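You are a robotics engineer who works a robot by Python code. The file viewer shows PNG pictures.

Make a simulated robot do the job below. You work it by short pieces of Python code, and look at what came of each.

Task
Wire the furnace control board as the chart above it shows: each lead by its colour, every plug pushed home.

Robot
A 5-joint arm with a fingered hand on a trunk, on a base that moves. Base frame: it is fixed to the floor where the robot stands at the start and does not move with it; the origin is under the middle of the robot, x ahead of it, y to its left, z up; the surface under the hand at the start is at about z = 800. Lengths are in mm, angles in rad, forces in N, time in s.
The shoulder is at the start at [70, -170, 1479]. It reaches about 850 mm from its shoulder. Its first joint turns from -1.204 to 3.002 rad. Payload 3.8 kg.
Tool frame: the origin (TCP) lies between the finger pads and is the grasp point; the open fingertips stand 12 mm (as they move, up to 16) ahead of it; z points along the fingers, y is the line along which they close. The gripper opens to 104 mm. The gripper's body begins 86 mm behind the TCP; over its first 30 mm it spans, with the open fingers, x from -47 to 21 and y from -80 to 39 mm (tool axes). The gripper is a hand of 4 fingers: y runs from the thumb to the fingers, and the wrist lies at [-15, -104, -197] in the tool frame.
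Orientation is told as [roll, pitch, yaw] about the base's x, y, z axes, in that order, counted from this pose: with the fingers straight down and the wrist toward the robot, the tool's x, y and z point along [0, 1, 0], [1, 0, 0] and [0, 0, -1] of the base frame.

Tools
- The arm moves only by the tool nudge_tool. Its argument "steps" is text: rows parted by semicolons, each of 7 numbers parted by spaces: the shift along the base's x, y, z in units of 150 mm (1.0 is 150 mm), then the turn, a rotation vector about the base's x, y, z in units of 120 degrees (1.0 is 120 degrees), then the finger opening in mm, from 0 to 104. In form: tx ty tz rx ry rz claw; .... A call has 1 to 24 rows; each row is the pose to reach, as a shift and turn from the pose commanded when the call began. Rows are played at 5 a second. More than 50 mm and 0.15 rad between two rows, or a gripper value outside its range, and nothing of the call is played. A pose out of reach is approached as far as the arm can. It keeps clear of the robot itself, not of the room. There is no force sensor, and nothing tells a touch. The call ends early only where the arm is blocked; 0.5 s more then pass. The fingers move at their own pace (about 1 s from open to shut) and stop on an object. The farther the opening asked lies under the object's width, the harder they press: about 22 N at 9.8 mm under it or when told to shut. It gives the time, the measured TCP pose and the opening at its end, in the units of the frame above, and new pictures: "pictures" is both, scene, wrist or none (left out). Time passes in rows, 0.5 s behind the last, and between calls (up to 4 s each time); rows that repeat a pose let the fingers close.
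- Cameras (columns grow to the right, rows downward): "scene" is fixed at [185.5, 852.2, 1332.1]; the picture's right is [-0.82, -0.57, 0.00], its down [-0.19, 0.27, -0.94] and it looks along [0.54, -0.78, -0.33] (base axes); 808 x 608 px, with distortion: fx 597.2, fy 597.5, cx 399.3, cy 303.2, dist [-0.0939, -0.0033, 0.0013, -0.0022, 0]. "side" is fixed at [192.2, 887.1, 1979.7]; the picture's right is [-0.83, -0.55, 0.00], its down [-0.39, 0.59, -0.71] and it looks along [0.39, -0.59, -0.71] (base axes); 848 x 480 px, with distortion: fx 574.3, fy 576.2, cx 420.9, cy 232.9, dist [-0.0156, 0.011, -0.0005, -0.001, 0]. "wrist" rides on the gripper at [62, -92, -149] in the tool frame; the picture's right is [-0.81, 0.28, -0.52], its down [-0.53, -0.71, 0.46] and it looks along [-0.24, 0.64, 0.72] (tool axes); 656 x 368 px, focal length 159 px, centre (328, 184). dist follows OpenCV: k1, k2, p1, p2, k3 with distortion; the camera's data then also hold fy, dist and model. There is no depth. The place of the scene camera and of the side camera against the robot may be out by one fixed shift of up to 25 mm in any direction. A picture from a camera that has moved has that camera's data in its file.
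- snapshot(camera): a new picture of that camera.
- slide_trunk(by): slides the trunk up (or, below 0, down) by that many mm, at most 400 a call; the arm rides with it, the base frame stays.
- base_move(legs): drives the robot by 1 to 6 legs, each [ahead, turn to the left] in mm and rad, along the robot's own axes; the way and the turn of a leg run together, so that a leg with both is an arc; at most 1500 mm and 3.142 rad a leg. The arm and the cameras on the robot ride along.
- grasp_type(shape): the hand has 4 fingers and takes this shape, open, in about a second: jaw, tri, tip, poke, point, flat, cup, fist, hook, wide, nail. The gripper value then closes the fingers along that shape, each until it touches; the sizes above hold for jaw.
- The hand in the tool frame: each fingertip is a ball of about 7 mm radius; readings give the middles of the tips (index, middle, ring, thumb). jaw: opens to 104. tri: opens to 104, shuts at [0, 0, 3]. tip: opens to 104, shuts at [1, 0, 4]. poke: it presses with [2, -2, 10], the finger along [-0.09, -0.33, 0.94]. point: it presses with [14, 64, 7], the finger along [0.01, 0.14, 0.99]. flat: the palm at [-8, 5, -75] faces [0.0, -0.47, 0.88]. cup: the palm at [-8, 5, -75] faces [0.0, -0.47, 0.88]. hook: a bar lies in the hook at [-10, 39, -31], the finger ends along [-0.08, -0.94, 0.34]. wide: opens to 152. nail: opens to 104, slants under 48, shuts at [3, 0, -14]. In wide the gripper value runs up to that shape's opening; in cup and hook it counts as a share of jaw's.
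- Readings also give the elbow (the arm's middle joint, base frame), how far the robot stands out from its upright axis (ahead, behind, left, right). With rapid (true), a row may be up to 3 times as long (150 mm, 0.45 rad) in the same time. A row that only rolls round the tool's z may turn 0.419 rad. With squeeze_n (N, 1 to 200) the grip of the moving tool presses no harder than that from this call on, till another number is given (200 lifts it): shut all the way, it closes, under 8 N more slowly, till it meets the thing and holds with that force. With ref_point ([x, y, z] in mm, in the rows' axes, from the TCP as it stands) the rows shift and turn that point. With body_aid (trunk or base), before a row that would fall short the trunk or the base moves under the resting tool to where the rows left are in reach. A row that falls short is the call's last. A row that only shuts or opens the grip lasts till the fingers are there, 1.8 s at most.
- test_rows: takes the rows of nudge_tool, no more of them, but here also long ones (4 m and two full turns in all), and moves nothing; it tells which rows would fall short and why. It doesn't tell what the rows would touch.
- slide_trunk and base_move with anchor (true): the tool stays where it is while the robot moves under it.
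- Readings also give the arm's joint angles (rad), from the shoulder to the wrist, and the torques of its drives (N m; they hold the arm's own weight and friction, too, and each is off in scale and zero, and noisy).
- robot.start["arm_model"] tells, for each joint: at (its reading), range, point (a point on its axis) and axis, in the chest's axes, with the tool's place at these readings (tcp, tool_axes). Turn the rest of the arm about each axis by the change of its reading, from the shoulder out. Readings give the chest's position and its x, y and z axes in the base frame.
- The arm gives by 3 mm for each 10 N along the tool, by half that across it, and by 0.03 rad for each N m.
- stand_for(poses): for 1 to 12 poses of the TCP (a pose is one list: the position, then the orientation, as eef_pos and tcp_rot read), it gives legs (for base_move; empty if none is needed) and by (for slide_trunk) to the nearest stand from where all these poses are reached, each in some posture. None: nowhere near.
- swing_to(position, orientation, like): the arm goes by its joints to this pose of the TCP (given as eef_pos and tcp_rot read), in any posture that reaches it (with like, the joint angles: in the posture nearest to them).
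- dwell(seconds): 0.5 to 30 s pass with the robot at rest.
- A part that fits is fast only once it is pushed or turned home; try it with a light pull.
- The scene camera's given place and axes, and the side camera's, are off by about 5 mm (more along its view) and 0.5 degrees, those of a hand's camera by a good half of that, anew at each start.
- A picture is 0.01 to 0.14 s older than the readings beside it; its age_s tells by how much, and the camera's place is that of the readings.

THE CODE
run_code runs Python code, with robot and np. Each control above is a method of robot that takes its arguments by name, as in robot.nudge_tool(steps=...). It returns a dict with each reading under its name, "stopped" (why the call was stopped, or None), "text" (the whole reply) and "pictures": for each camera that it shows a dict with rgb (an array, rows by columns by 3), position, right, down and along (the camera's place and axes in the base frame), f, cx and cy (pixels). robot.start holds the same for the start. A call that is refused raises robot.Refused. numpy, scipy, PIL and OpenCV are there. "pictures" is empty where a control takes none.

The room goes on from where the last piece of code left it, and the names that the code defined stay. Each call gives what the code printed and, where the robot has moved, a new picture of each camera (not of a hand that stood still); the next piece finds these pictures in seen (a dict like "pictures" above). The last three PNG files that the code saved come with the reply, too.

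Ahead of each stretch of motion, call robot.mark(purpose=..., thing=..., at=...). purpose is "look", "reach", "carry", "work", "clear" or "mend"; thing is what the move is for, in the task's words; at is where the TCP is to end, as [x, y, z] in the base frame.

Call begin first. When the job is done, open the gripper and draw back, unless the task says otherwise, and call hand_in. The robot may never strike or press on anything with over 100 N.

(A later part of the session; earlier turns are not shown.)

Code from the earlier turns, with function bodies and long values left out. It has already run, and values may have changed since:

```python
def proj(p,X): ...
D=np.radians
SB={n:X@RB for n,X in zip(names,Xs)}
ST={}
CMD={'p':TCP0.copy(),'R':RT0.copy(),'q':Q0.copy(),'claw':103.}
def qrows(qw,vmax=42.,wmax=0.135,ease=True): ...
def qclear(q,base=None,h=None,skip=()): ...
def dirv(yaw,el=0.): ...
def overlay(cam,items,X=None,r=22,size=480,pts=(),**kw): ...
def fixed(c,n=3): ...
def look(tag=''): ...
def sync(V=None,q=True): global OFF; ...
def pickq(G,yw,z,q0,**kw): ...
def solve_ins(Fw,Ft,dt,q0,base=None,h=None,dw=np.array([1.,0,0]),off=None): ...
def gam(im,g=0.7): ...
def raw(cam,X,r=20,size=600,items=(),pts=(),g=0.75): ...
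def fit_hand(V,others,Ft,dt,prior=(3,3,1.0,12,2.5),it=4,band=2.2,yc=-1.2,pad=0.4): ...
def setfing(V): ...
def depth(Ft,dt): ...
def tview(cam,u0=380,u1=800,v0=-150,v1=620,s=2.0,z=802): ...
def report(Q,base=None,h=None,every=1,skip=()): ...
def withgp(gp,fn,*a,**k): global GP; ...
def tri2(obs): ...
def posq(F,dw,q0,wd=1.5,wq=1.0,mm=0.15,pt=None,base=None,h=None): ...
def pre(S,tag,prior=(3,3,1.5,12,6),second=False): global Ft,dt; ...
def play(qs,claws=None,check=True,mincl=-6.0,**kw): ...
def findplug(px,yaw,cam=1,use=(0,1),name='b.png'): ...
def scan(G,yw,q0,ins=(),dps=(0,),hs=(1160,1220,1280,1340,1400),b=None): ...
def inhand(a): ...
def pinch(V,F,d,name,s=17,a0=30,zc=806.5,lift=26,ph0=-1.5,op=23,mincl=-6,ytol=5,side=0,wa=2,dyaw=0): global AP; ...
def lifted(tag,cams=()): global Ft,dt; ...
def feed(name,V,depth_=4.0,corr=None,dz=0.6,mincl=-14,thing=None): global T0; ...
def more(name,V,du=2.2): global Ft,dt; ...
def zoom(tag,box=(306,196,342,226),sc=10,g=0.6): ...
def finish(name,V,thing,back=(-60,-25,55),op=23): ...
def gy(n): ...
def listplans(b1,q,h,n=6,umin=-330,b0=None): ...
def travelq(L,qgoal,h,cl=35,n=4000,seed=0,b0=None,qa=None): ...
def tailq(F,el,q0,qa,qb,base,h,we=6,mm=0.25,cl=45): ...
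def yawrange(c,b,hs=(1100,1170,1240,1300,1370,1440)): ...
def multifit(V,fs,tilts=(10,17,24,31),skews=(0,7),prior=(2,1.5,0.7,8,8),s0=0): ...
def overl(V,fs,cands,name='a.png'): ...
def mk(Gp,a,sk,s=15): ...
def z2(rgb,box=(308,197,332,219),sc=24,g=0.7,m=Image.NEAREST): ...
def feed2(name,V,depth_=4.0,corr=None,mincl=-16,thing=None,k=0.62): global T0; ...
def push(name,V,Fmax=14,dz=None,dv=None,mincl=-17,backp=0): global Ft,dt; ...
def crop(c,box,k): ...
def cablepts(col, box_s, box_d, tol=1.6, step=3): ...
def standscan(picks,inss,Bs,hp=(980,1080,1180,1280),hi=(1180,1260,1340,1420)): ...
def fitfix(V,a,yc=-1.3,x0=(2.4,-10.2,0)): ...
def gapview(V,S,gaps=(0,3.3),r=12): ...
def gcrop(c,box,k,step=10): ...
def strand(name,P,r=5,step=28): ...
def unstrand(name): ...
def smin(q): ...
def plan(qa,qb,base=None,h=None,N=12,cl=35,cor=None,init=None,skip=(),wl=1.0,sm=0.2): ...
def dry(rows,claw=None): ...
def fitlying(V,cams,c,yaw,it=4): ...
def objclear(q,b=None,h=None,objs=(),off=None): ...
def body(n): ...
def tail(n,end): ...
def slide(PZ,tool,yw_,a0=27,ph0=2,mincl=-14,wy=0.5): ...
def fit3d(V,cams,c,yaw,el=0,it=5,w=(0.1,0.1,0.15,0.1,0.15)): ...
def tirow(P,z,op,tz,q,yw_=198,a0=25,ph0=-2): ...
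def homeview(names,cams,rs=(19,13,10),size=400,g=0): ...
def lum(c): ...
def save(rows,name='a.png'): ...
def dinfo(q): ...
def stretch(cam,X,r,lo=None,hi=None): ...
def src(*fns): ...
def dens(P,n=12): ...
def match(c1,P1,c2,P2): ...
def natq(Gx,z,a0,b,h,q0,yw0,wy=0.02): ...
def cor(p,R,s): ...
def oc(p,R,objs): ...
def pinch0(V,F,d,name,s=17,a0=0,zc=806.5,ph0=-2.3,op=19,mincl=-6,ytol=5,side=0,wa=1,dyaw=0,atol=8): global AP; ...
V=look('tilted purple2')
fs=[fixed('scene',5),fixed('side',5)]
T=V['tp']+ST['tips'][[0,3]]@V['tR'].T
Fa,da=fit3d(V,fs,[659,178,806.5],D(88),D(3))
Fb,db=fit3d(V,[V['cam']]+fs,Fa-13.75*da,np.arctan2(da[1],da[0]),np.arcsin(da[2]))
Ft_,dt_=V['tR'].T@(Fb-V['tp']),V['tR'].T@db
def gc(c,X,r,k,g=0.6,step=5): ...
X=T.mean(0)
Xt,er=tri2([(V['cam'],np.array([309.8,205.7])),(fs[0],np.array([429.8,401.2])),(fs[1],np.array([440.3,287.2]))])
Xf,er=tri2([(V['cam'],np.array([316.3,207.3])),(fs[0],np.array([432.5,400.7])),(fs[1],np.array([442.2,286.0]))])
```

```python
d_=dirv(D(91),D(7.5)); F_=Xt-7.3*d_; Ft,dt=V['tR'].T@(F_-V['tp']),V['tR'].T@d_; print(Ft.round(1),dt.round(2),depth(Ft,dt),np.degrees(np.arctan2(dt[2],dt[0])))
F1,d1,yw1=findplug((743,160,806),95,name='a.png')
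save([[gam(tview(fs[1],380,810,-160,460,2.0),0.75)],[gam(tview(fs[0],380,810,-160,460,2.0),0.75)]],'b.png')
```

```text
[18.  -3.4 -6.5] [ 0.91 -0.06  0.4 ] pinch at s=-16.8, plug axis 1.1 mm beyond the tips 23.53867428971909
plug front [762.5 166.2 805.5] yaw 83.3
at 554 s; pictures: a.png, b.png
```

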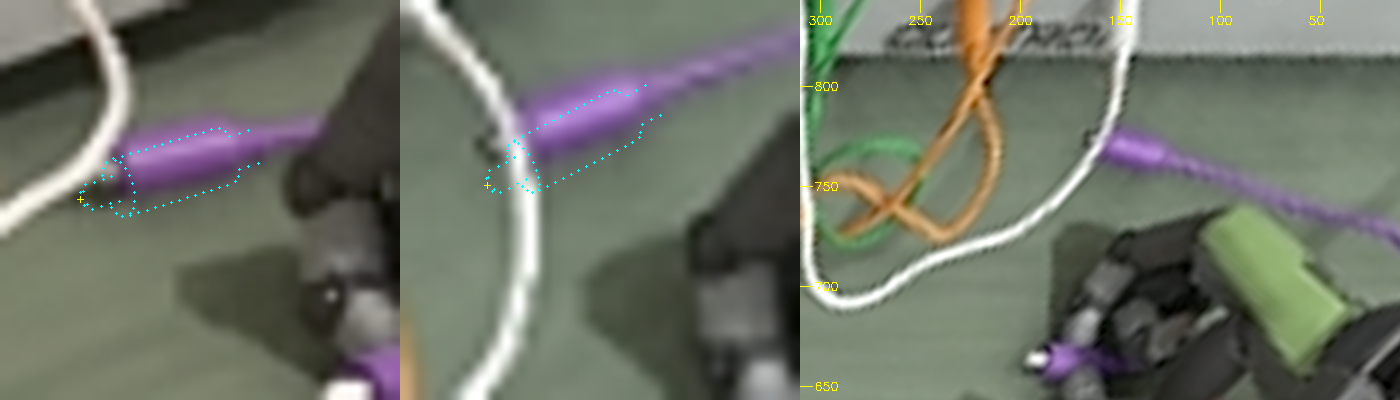

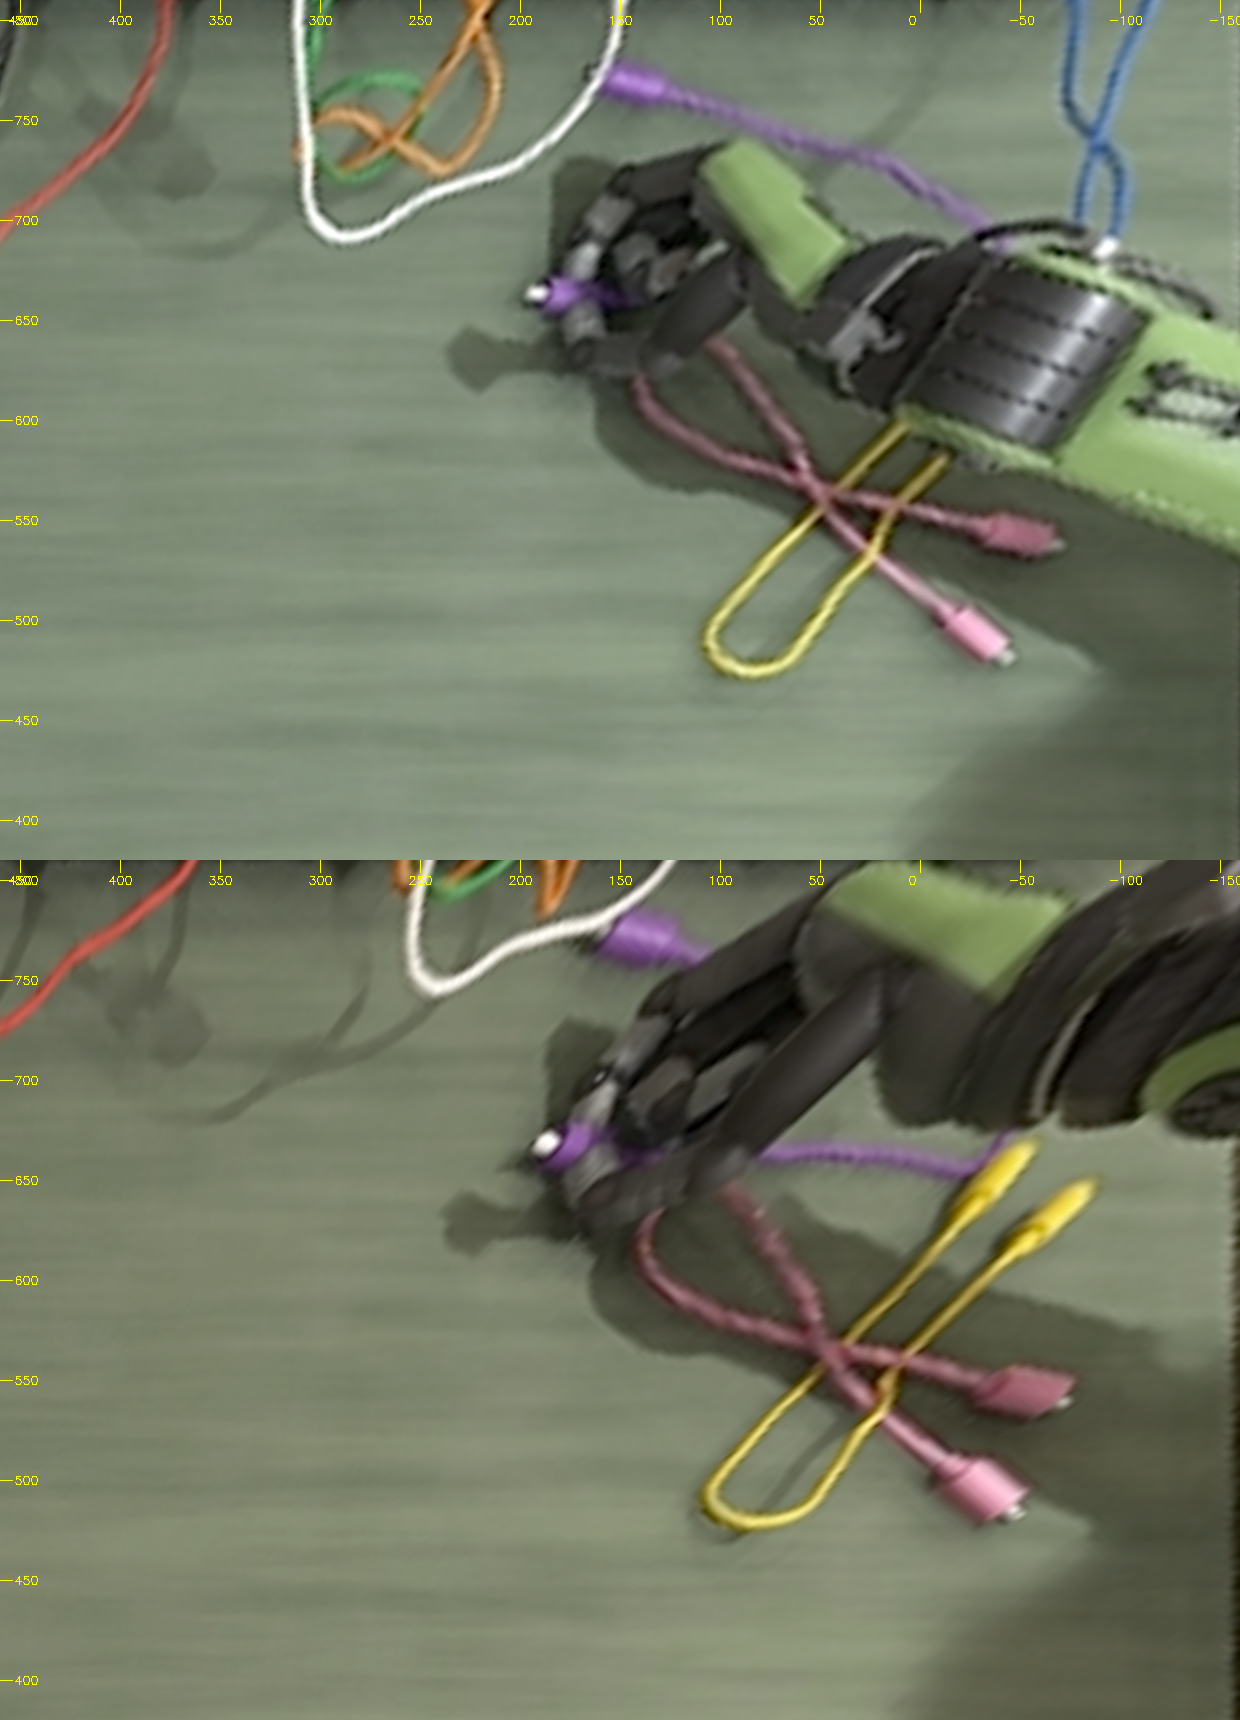

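```python
sync(V); GT=ST['tips'][[0,3]].mean(0); P0=V['tp']+V['tR']@GT; print(P0.round(1))
q=CMD['q']; W=[q]
for tgt,a_ in (((P0[0]-5,P0[1]+3,806.5),32.5),((P0[0]-12,P0[1]+6,808.5),32.5),((P0[0]-28,P0[1]+12,818),32),((590,212,838),31),((545,265,850),30),((505,345,855),30)):
    q,e,er=withgp(GT,pickq,np.array(tgt,float),D(100),tgt[2],q,a0=a_,wa=2,wy=0.02,ph0=-2.5); W.append(q); print(q.round(2),e,er,qclear(q,skip=('table',))[0],qclear(q)[0])
rows=[W[1],W[2]]+list(qrows(W[2:],vmax=30,wmax=0.1)); report(np.array(rows),every=3); dry(rows)
```

```text
[659.1 174.8 808.2]
[ 0.05  0.61  1.45 -0.85  1.63] [ 32.5 -11.   -2.5] 0.0 (14.0, 29, 'blue#14') (0.7, 15, 'table')
[ 0.05  0.6   1.47 -0.86  1.62] [ 32.5 -10.2  -2.5] 0.0 (17.4, 2, 'white#17') (2.7, 15, 'table')
[ 0.04  0.59  1.54 -0.91  1.6 ] [32.  -8.9 -2.5] 0.0 (16.2, 2, 'white#16') (12.5, 15, 'table')
[ 0.06  0.53  1.65 -1.01  1.49] [31.  -4.2 -2.5] 0.0 (16.6, 38, 'items') (16.6, 38, 'items')
[ 0.17  0.4   1.63 -1.05  1.27] [30.   3.8 -2.5] 0.0 (16.3, 38, 'items') (16.3, 38, 'items')
[ 0.35  0.24  1.45 -0.99  1.04] [30.  12.7 -2.5] 0.0 (75.0, 38, 'items') (50.8, 15, 'table')
0 [ 0.05  0.61  1.45 -0.85  1.63] tcp [658. 182. 793.] yaw 89 el 2 elbow [ 421. -188.  985.] cl 1 self 209
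3 [ 0.05  0.57  1.6  -0.97  1.55] tcp [614. 204. 818.] yaw 93 el 2 elbow [ 409. -186.  977.] cl 21 self 197
6 [ 0.15  0.41  1.64 -1.05  1.29] tcp [553. 262. 833.] yaw 103 el -0 elbow [ 376. -138.  958.] cl 14 self 171
9 [ 0.33  0.26  1.49 -1.01  1.06] tcp [512. 338. 842.] yaw 112 el -0 elbow [348. -70. 960.] cl 51 self 157
rows 11 min clear 0.7 self 155 marg 0.64
smin 0.44 every row is in reach
at 554 s; pictures: scene, wrist, side
```

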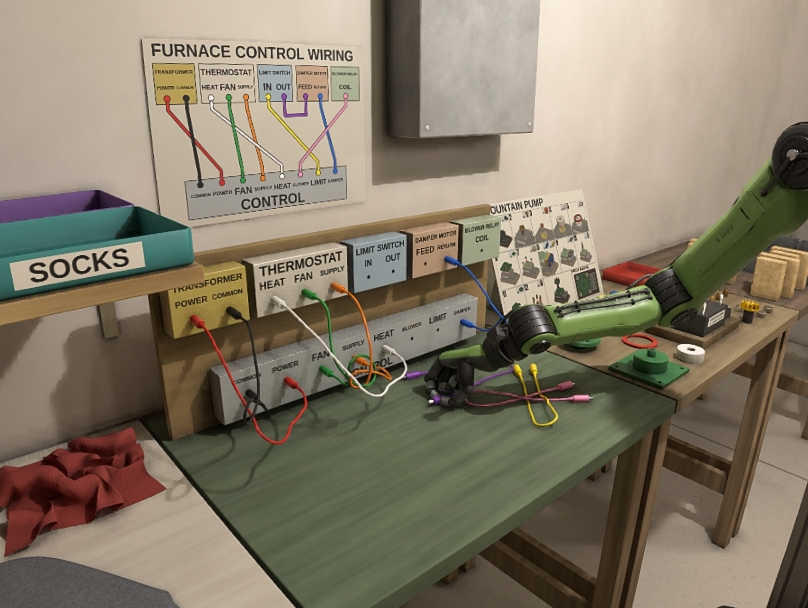

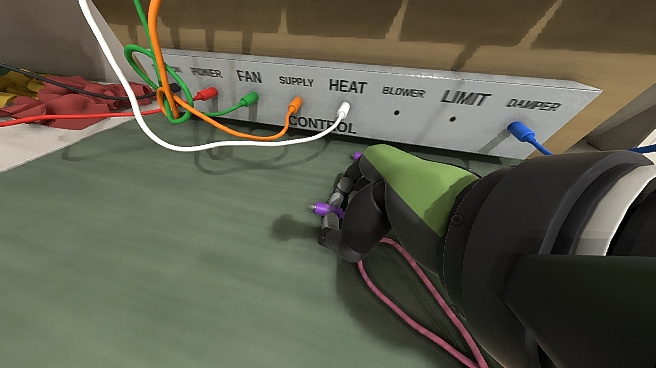

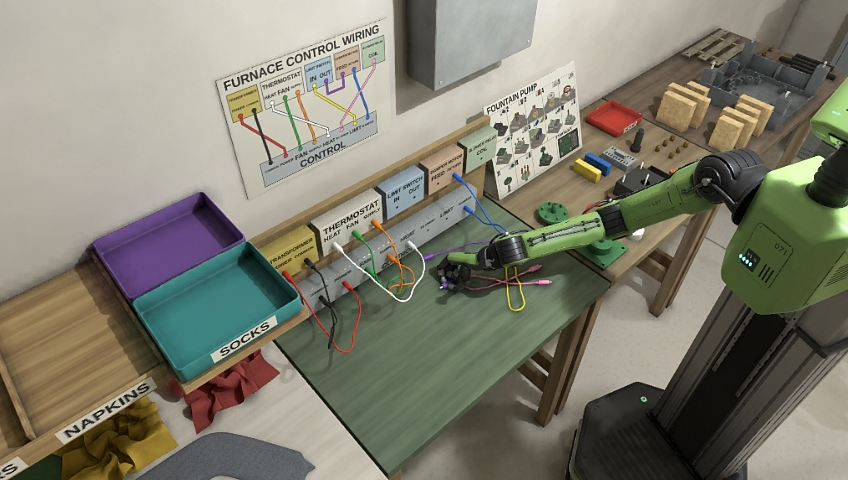

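```python
play(rows[:2],0,squeeze_n=5) if False else None
play(rows,0,squeeze_n=7)
V=look('drag purple'); fs=[fixed('scene',4),fixed('side',4)]; print(ST['tips'][[0,3]].tolist())
save([[gam(tview(fs[1],380,830,-160,460,2.0),0.75)],[gam(tview(fs[0],380,830,-160,460,2.0),0.75)]],'b.png')
```

```text
t 556.8 stop None | tcp [508.5 349.8 843.4] meas-cmd [ 1.4 -0.3  1.7] [ 0.    -0.003  0.004] open 4.6 | base [  40.1 -181.9   71.7] h 1261.0 | q [ 0.358  0.241  1.45  -0.995  1.03 ] dq [ 0.003  0.001  0.002 -0.003 -0.006]
view 1 holes rms 0.01 dx [ 0.034  0.308  0.678 -0.    -0.001  0.001] tcp [506.2 350.4 843. ] vs reading [-2.3  0.6 -0.4]
[[3.8, 7.9, -13.9], [3.6, -11.9, -15.2]]
at 557 s; pictures: scene, wrist, side, b.png
```

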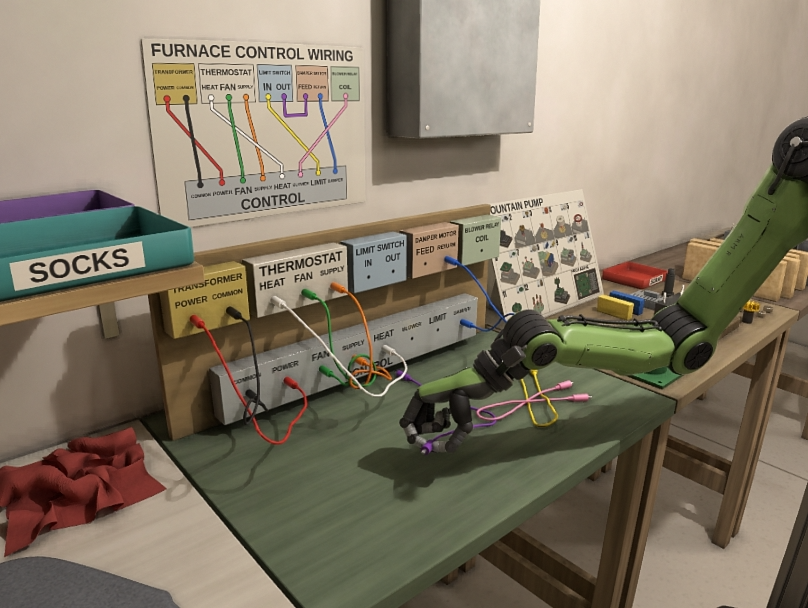

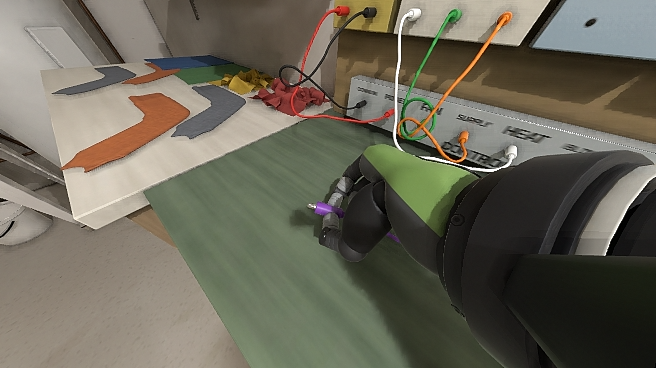

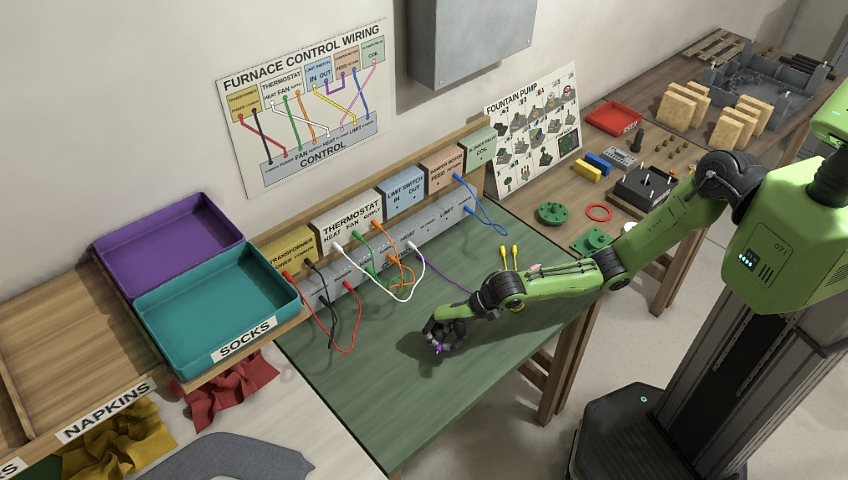

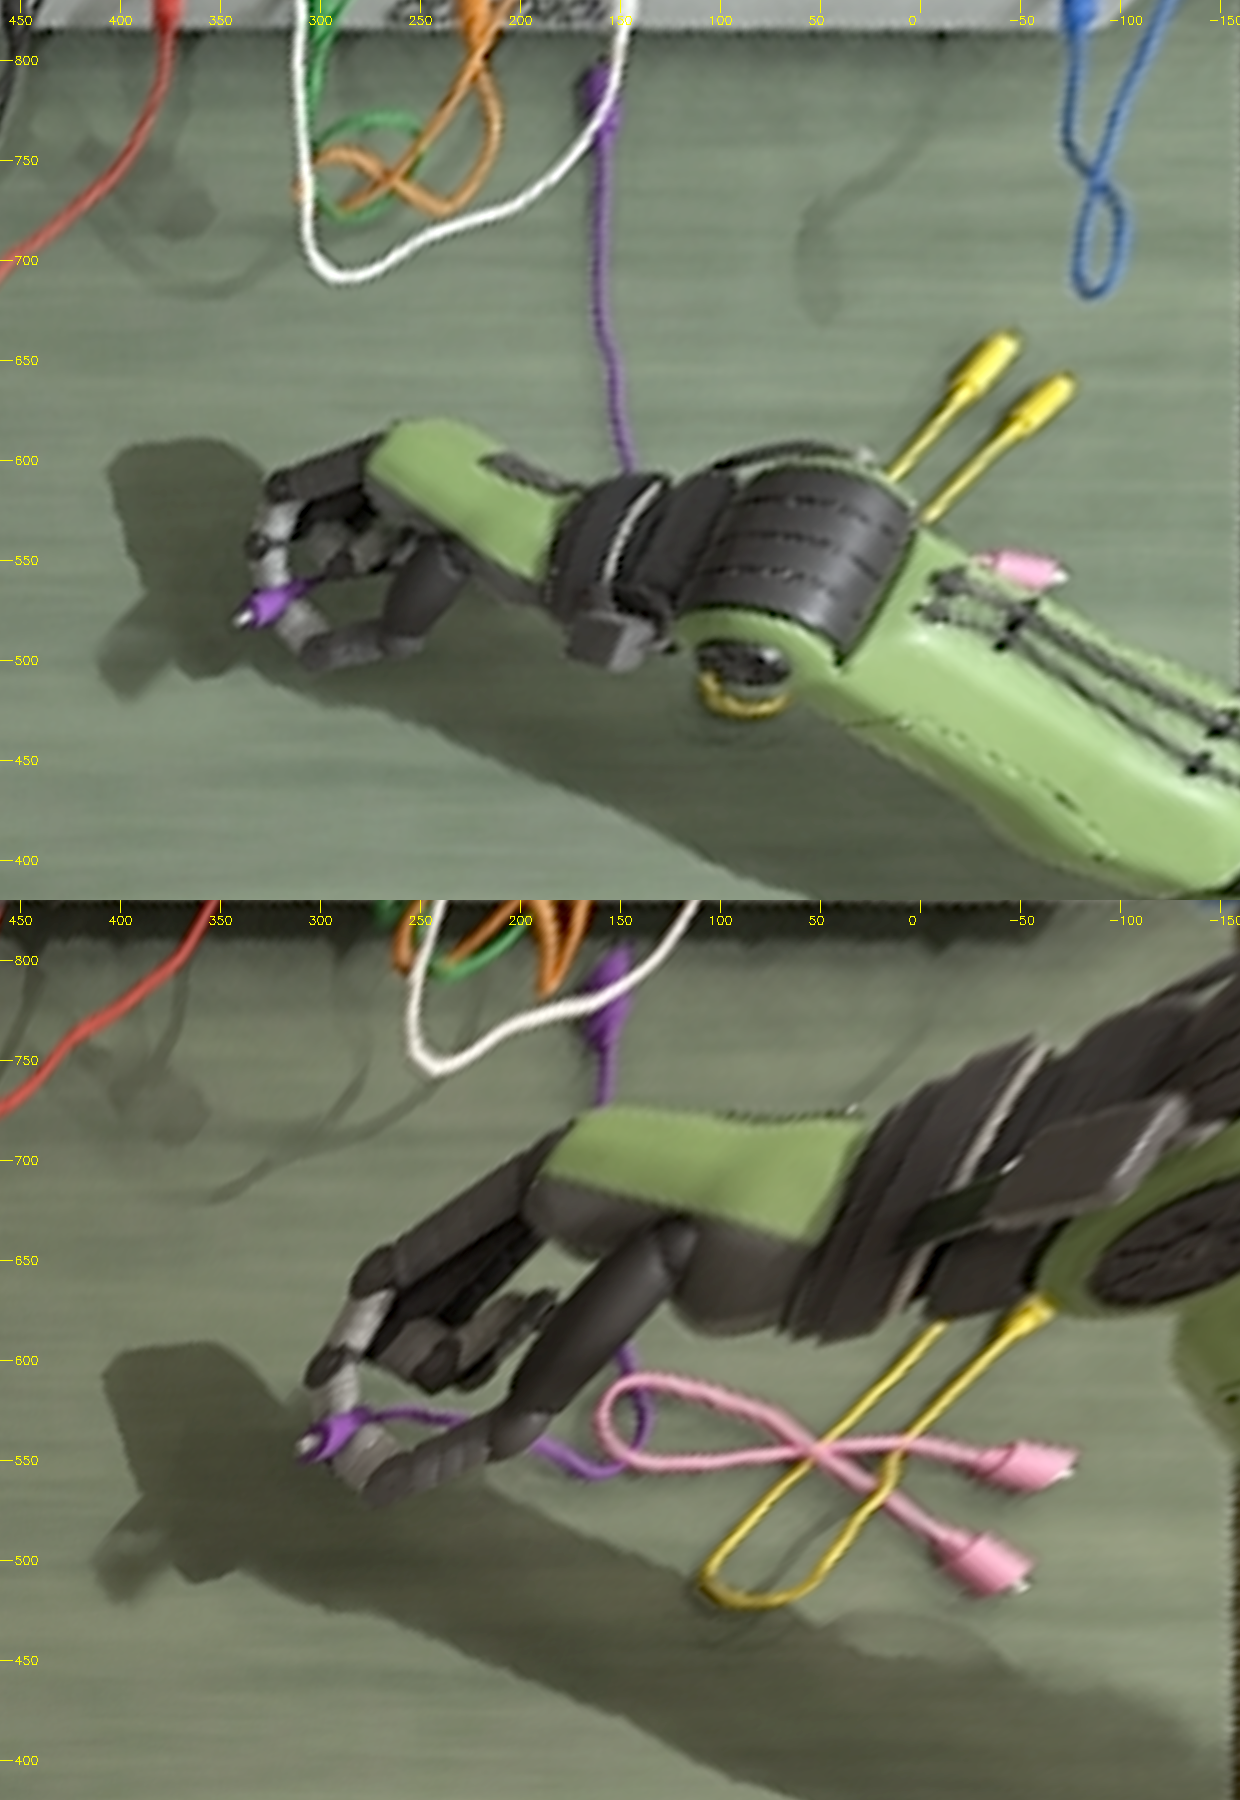

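```python
setfing(V); T=V['tp']+ST['tips'][[0,3]]@V['tR'].T; X=T.mean(0); print(T.round(1))
fs=[fixed('scene',6),fixed('side',6)]
it=[(V['tp']+V['tR']@Ft,V['tR']@dt)]
save([[gc(V['cam'],X,30,10),gc(fs[0],X,20,15),gc(fs[1],X,15,20)],[raw(c,X,r=r_,size=600,items=it,pts=list(T),g=0.55) for c,r_ in zip([V['cam']]+fs,(30,20,15))]])
```

```text
[[514.3 349.9 857.4]
 [496.3 341.4 857.4]]
at 557 s; pictures: a.png
```

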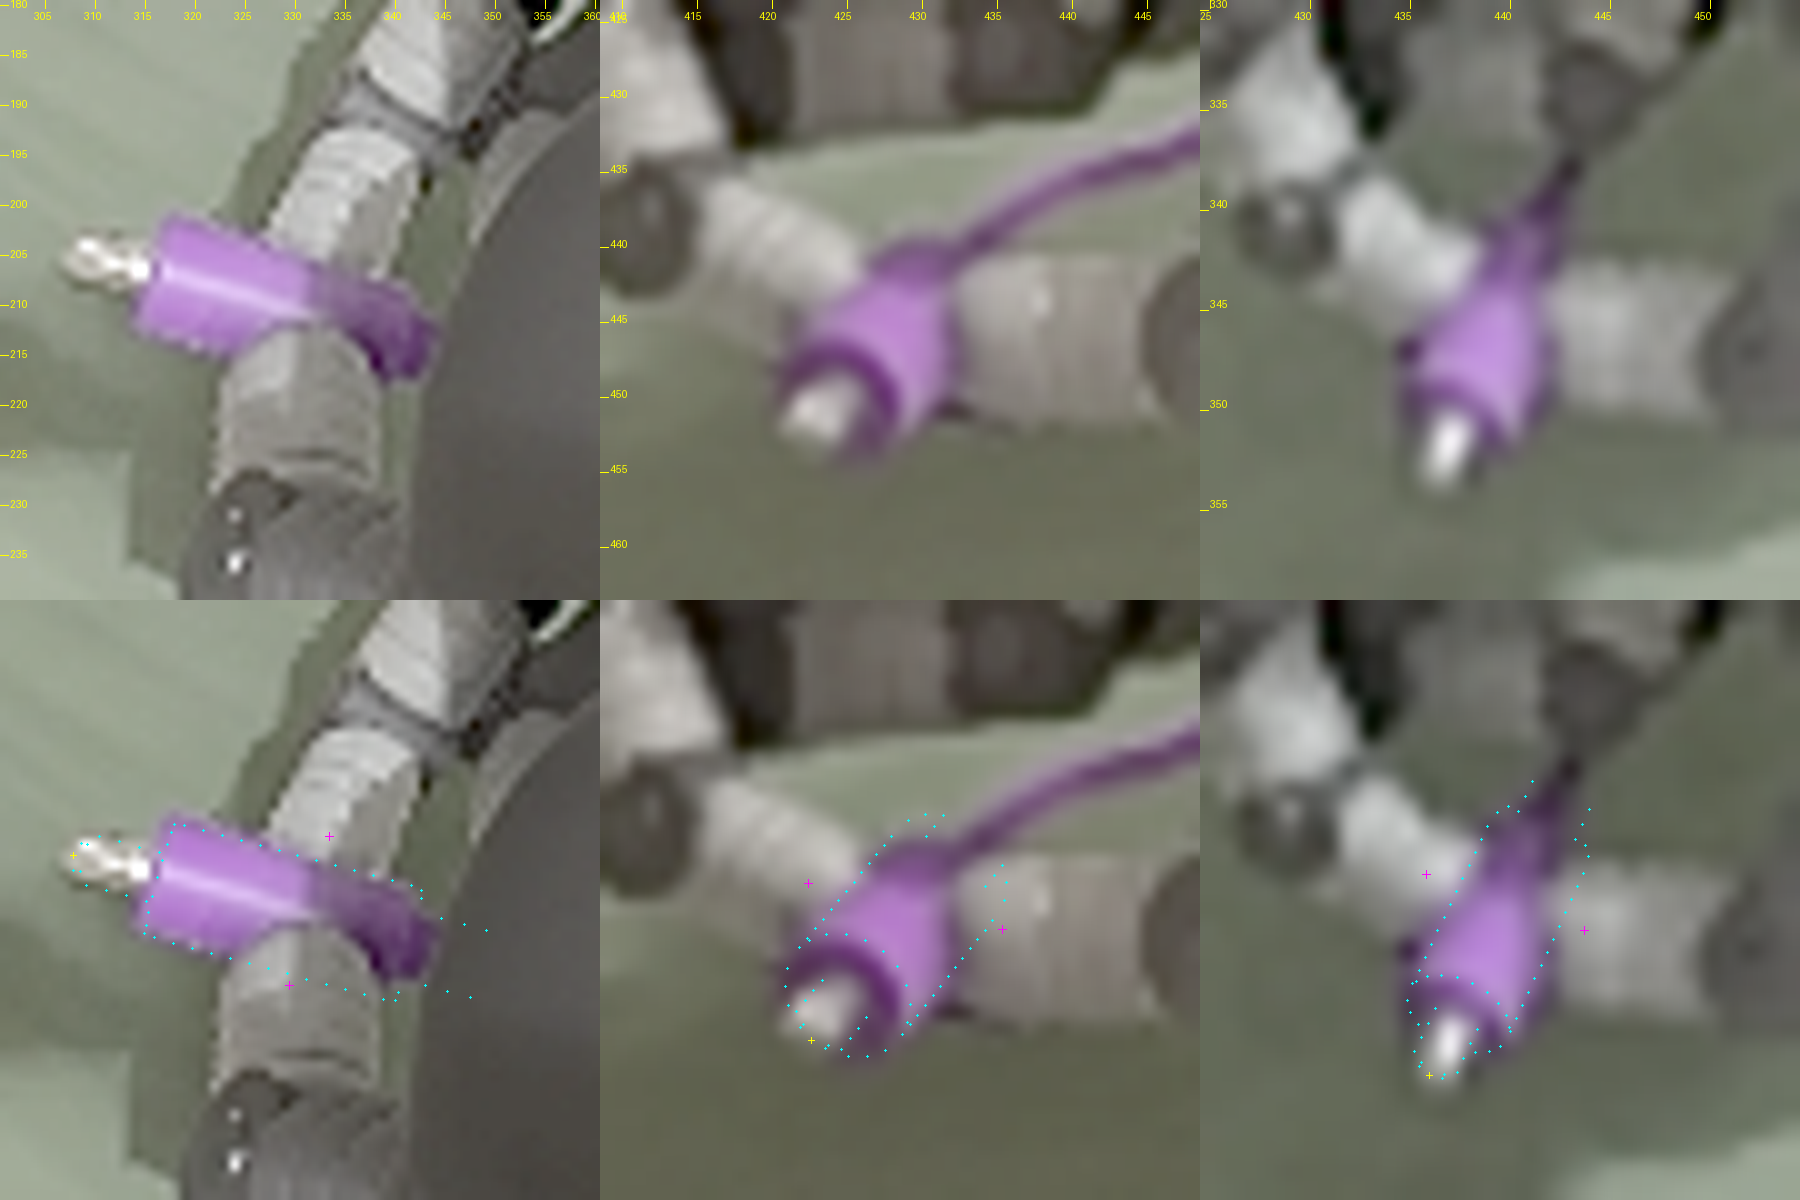

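```python
sync(V); Ft,dt=mk(Ft-15*dt,20,-2.5); S=SB['L_OUT']
q=CMD['q']; W=[q]
for tgt,yw_,el_ in (((400,350,915),130,20),((335,345,1070),135,40),((385,350,1195),125,55)):
    q=posq(np.array(tgt,float),dirv(D(yw_),D(el_)),q,wd=20,wq=3); W.append(q); print(q.round(2),qclear(q))
rows=qrows(W,vmax=40,wmax=0.12); report(rows,every=2); dry(rows)
qi,ph,er=solve_ins(S-[26,0,-1],Ft,dt,np.array([0.87,0.68,1.02,-1.83,2.6]),dw=dirv(0,D(5))); print(qi.round(2),ph,er,qclear(qi))
```

```text
[ 0.15  0.13  1.8  -0.83  0.92] ((53.6, 38, 'items'), 103)
[ 0.14 -0.03  2.13 -0.85  1.01] ((99.3, 38, 'items'), 74)
[ 0.39  0.11  2.21 -1.1   1.4 ] ((100.0, 38, 'table'), 130)
0 [ 0.31  0.22  1.52 -0.95  1.  ] tcp [488. 350. 848.] yaw 116 el 2 elbow [334. -70. 954.] cl 55 self 153
2 [ 0.16  0.14  1.75 -0.84  0.93] tcp [424. 344. 882.] yaw 123 el 9 elbow [ 295. -105.  934.] cl 50 self 109
4 [ 0.15  0.08  1.91 -0.83  0.93] tcp [388. 354. 948.] yaw 126 el 17 elbow [ 272. -102.  930.] cl 67 self 92
6 [ 0.14 -0.    2.06 -0.84  0.97] tcp [ 356.  354. 1018.] yaw 127 el 27 elbow [247. -95. 929.] cl 91 self 78
8 [ 0.2  -0.    2.18 -0.91  1.12] tcp [ 354.  349. 1092.] yaw 126 el 37 elbow [252. -77. 934.] cl 97 self 95
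10 [ 0.36  0.09  2.2  -1.07  1.35] tcp [ 383.  355. 1162.] yaw 120 el 45 elbow [297. -40. 955.] cl 99 self 126
rows 12 min clear 50.1 self 74 marg 0.31
smin 0.43 every row is in reach
[ 0.89  0.65  1.02 -1.91  2.54] 26.3 0.0 ((34.6, 0, 'upper'), 227)
at 557 s; pictures: scene, wrist, side
```

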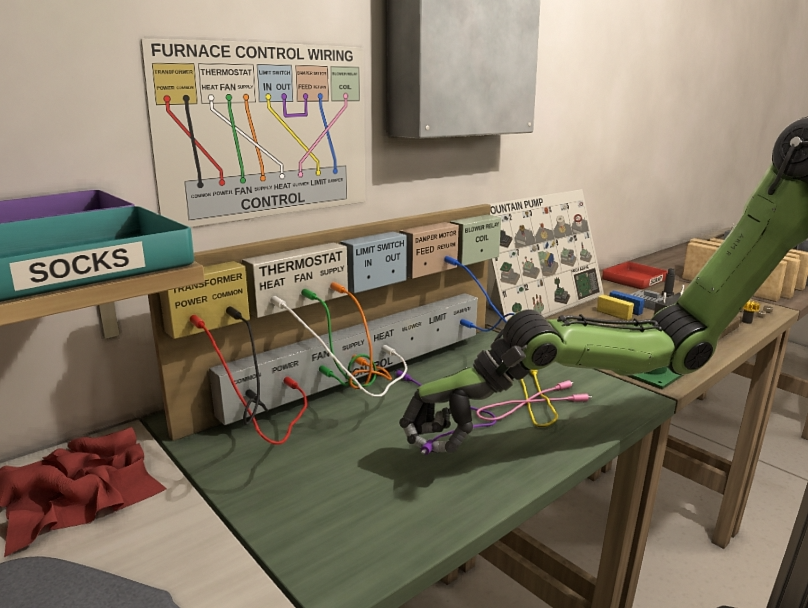

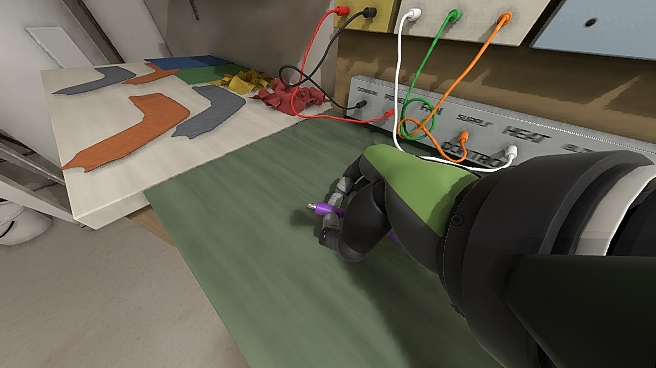

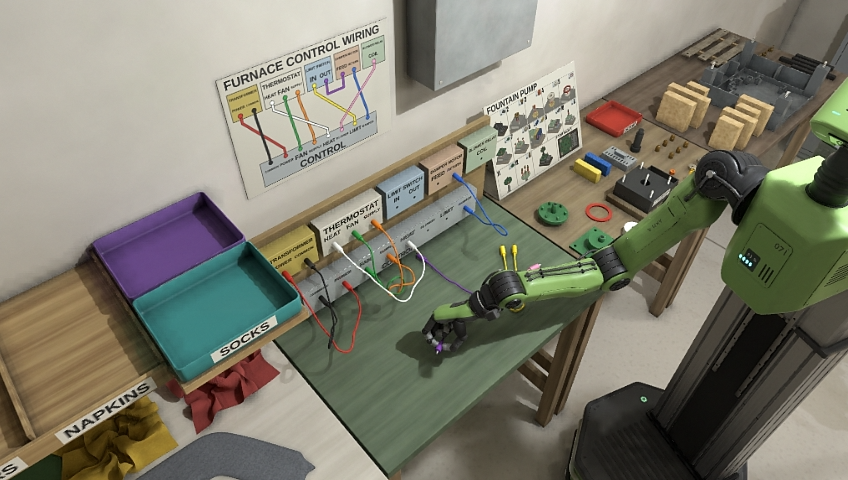

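```python
q=CMD['q']; W=[q]
for tgt,yw_,el_ in (((415,390,900),130,20),((340,370,1050),135,40),((380,365,1185),125,55)):
    q=posq(np.array(tgt,float),dirv(D(yw_),D(el_)),q,wd=20,wq=3); W.append(q)
rows=qrows(W,vmax=38,wmax=0.12); report(rows,every=30)
play(rows,0,squeeze_n=12)
V=look('lift purple'); fs=[fixed('scene',4),fixed('side',4)]; print(ST['tips'][[0,3]].tolist())
save([[gcrop(fs[0],(340,220,660,470),3,20),gcrop(fs[1],(340,200,620,450),3,20)]],'b.png')
```

```text
0 [ 0.34  0.22  1.47 -0.94  1.  ] tcp [493. 359. 847.] yaw 115 el 2 elbow [336. -60. 959.] cl 55 self 152
rows 13 min clear 54.8 self 85 marg 0.36
t 559.9 stop None | tcp [ 387.1  367.2 1164.3] meas-cmd [ 0.6 -3.2 -2.7] [ 0.    -0.001 -0.001] open 3.8 | base [  39.9 -181.7   71.7] h 1261.0 | q [ 0.387  0.084  2.155 -1.047  1.382] dq [-0.012  0.007  0.005  0.009  0.007]
view 2 holes rms 0.01 dx [-0.011 -1.017  0.056 -0.001 -0.    -0.003] tcp [ 387.2  368.6 1162.5] vs reading [ 0.1  1.5 -1.8]
[[3.7, 7.9, -13.3], [4.5, -11.7, -15.1]]
at 561 s; pictures: scene, wrist, side, b.png
```

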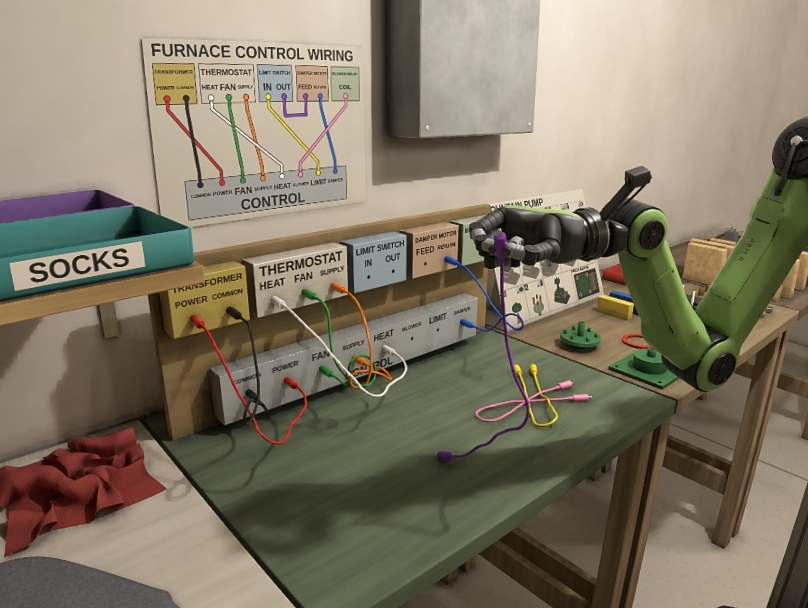

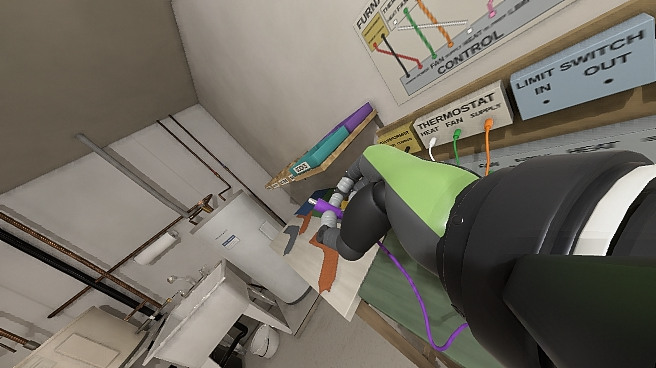

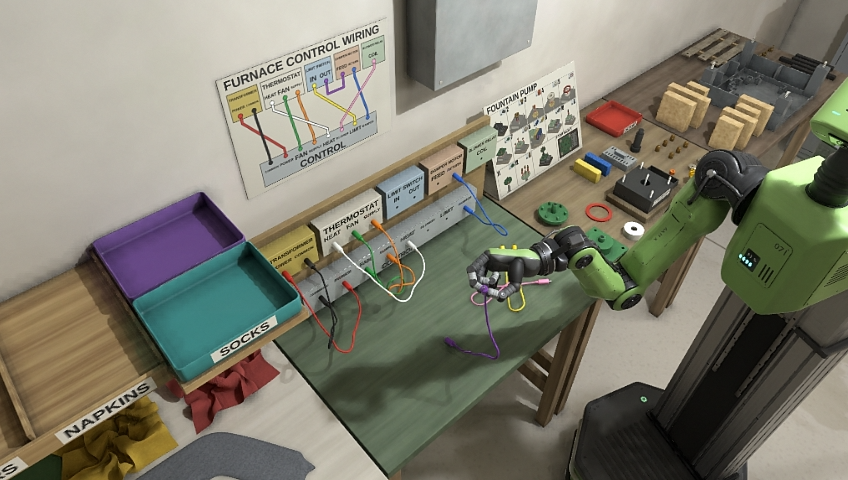

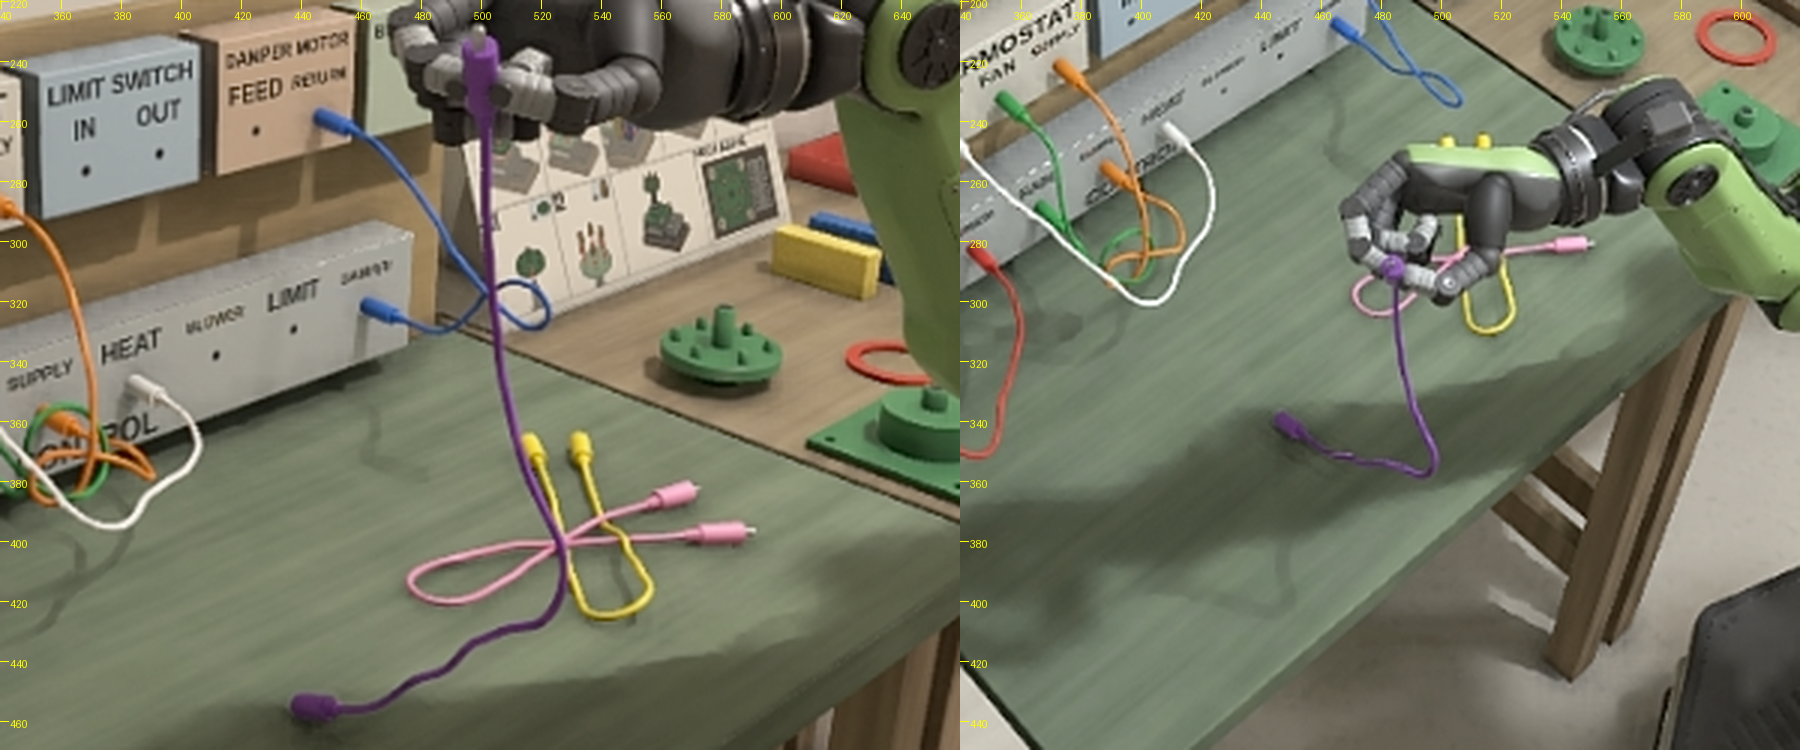

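```python
for a,b_ in (((444,455),(449,340.5)),((527,418),(497,355)),((484,443),(471,353))): print(tri2([(fs[0],np.array(a,float)),(fs[1],np.array(b_,float))]))
setfing(V); T=V['tp']+ST['tips'][[0,3]]@V['tR'].T; X=T.mean(0)
Ft,dt=fit_hand(V,fs,Ft,dt,prior=(2,1.5,1.5,8,4)); print(depth(Ft,dt))
it=[(V['tp']+V['tR']@Ft,V['tR']@dt)]
save([[raw(c,X,r=r_,size=500,items=it,pts=list(T),g=0.6) for c,r_ in zip([V['cam']]+fs,(30,24,18))]])
```

```text
(array([522.256, 296.832, 808.744]), [0.1, 0.0])
(array([359.06 , 320.499, 954.979]), [0.5, 0.3])
(array([426.367, 321.509, 887.214]), [1.6, 1.0])
in hand: moved [ 2.  -1.4  0.6 -6.7  5.8] sd [0.1 0.2 0.1 0.6 0.4] | s=-15 pt [  6.7  -1.9 -13.1] tilt 13.3 skew 3.3
pinch at s=-17.7, plug axis 0.5 mm beyond the tips
at 561 s; pictures: a.png
```

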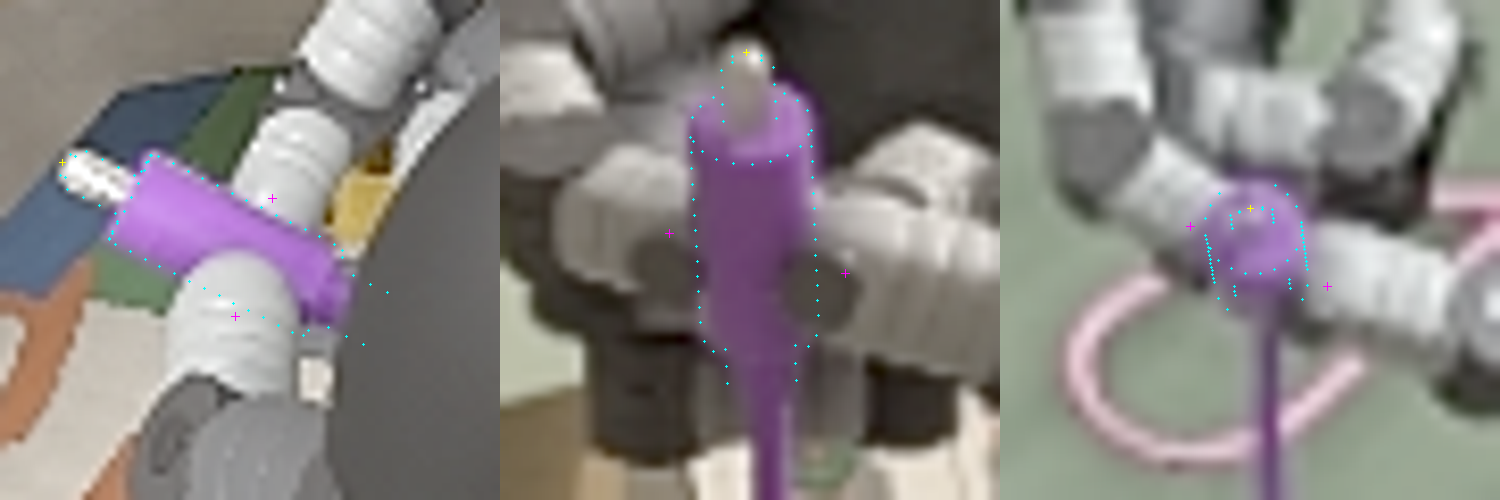

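```python
sync(V); Ft,dt=mk(Ft-15*dt,11,2.5)
qi,ph,er=solve_ins(S-[30,0,1],Ft,dt,qi,dw=dirv(0,D(10))); print(qi.round(2),ph,er,qclear(qi))
qv=solve_ins(S+[-62,4,2],Ft,dt,qi,dw=dirv(D(12),D(22)))[0]; print(qv.round(2),qclear(qv))
q=CMD['q']; W=[q]
for tgt,yw_,el_ in (((480,235,1125),90,50),((630,175,1065),45,38)):
    q=posq(np.array(tgt,float),dirv(D(yw_),D(el_)),(q+qv)/2 if len(W)>1 else q,wd=40,wq=3); W.append(q); print(q.round(2),qclear(q))
rows=qrows(W+[qv,qi],vmax=36,wmax=0.12); report(rows,every=2); dry(rows)
```

```text
[ 0.86  0.66  1.06 -1.93  2.4 ] 23.1 0.0 ((37.1, 0, 'upper'), 225)
[ 0.59  0.68  1.47 -1.89  2.38] ((59.1, 0, 'upper'), 215)
[ 0.18  0.58  2.42 -1.51  1.84] ((36.4, 38, 'items'), 149)
[ 0.24  0.76  2.11 -1.81  2.25] ((75.7, 38, 'items'), 209)
0 [ 0.36  0.14  2.2  -1.09  1.42] tcp [ 398.  352. 1157.] yaw 116 el 45 elbow [313. -45. 957.] cl 94 self 131
2 [ 0.27  0.33  2.32 -1.25  1.58] tcp [ 432.  299. 1131.] yaw 108 el 39 elbow [363. -96. 959.] cl 41 self 135
4 [ 0.18  0.53  2.41 -1.44  1.77] tcp [ 468.  246. 1108.] yaw 98 el 32 elbow [ 412. -144.  979.] cl 31 self 145
6 [ 0.18  0.65  2.39 -1.61  1.96] tcp [ 513.  217. 1094.] yaw 83 el 29 elbow [ 442. -160. 1001.] cl 48 self 162
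8 [ 0.2   0.72  2.29 -1.72  2.11] tcp [ 563.  197. 1074.] yaw 69 el 25 elbow [ 460. -163. 1016.] cl 63 self 184
10 [ 0.23  0.76  2.16 -1.8   2.22] tcp [ 612.  176. 1052.] yaw 56 el 21 elbow [ 470. -162. 1027.] cl 74 self 204
12 [ 0.3   0.74  1.97 -1.84  2.3 ] tcp [ 657.  165. 1027.] yaw 43 el 17 elbow [ 473. -144. 1031.] cl 81 self 218
14 [ 0.44  0.71  1.72 -1.87  2.35] tcp [ 699.  167. 1009.] yaw 31 el 12 elbow [ 475. -108. 1040.] cl 69 self 217
16 [ 0.61  0.68  1.43 -1.9   2.38] tcp [732. 168. 997.] yaw 20 el 4 elbow [ 480.  -68. 1062.] cl 56 self 215
18 [ 0.81  0.66  1.13 -1.92  2.39] tcp [754. 168. 996.] yaw 11 el -4 elbow [ 488.  -30. 1098.] cl 39 self 222
rows 20 min clear 29.3 self 131 marg 0.08
smin 0.30 every row is in reach
at 561 s; pictures: scene, wrist, side
```

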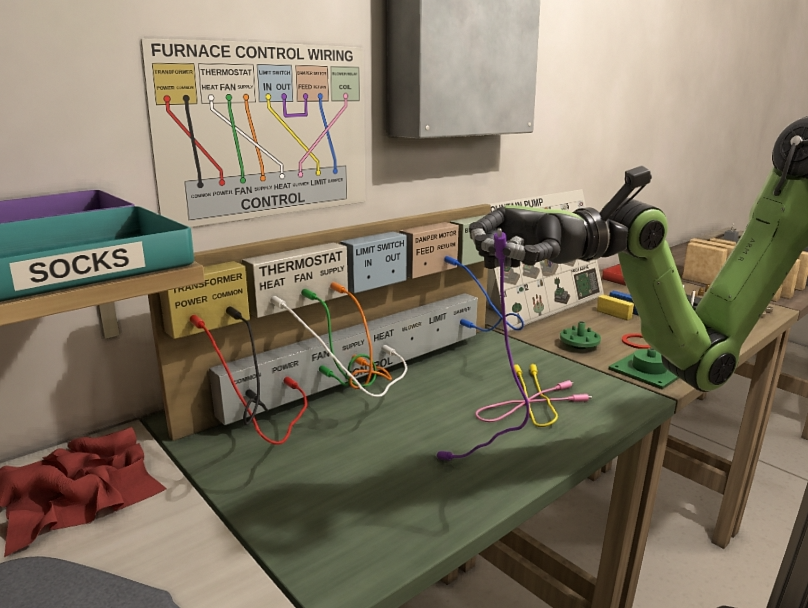

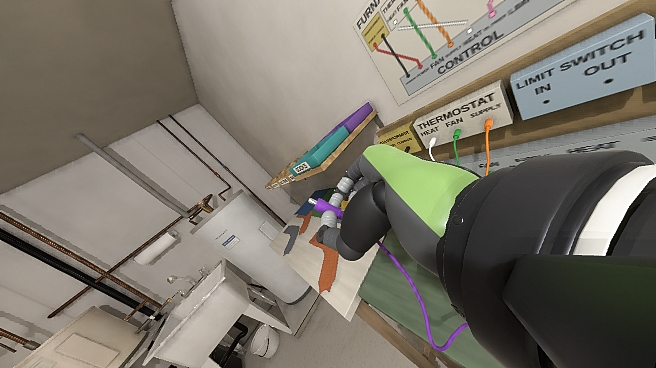

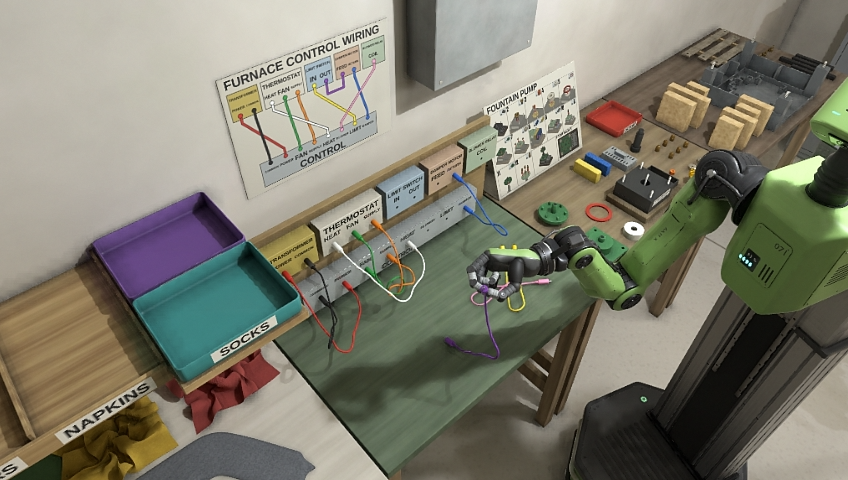

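```python
play(rows,0,squeeze_n=18)
V=pre(S,'pre L_OUT',prior=(2,2,1.2,12,4),second=True)
```

```text
t 565.3 stop None | tcp [757.6 169.3 996.3] meas-cmd [ 0.7  1.7 -1.4] [ 0.005  0.004 -0.006] open 3.5 | base [  40.  -181.8   71.7] h 1261.0 | q [ 0.867  0.654  1.051 -1.923  2.4  ] dq [ 0.008 -0.003 -0.012  0.006  0.005]
view 3 holes rms 0.02 dx [-0.004 -1.162  0.127 -0.001 -0.    -0.   ] tcp [757.  168.7 996.8] vs reading [-0.5 -0.6  0.5]
in hand: moved [-0.4  2.   1.1  1.4 -1.2] sd [0.2 0.4 0.3 1.5 1.1] | s=-15 pt [  5.8  -0.8 -11.2] tilt 12.4 skew 1.3
pinch at s=-17.9, plug axis 2.6 mm beyond the tips
pin tip - hole [-19.52   0.69  -0.84] dir [0.987 0.024 0.158] tips [[3.6, 6.9, -13.0], [3.6, -10.7, -15.7]] torque [11.2   9.06  3.96  0.23  0.08]
at 570 s; pictures: scene, wrist, side, a.png
```

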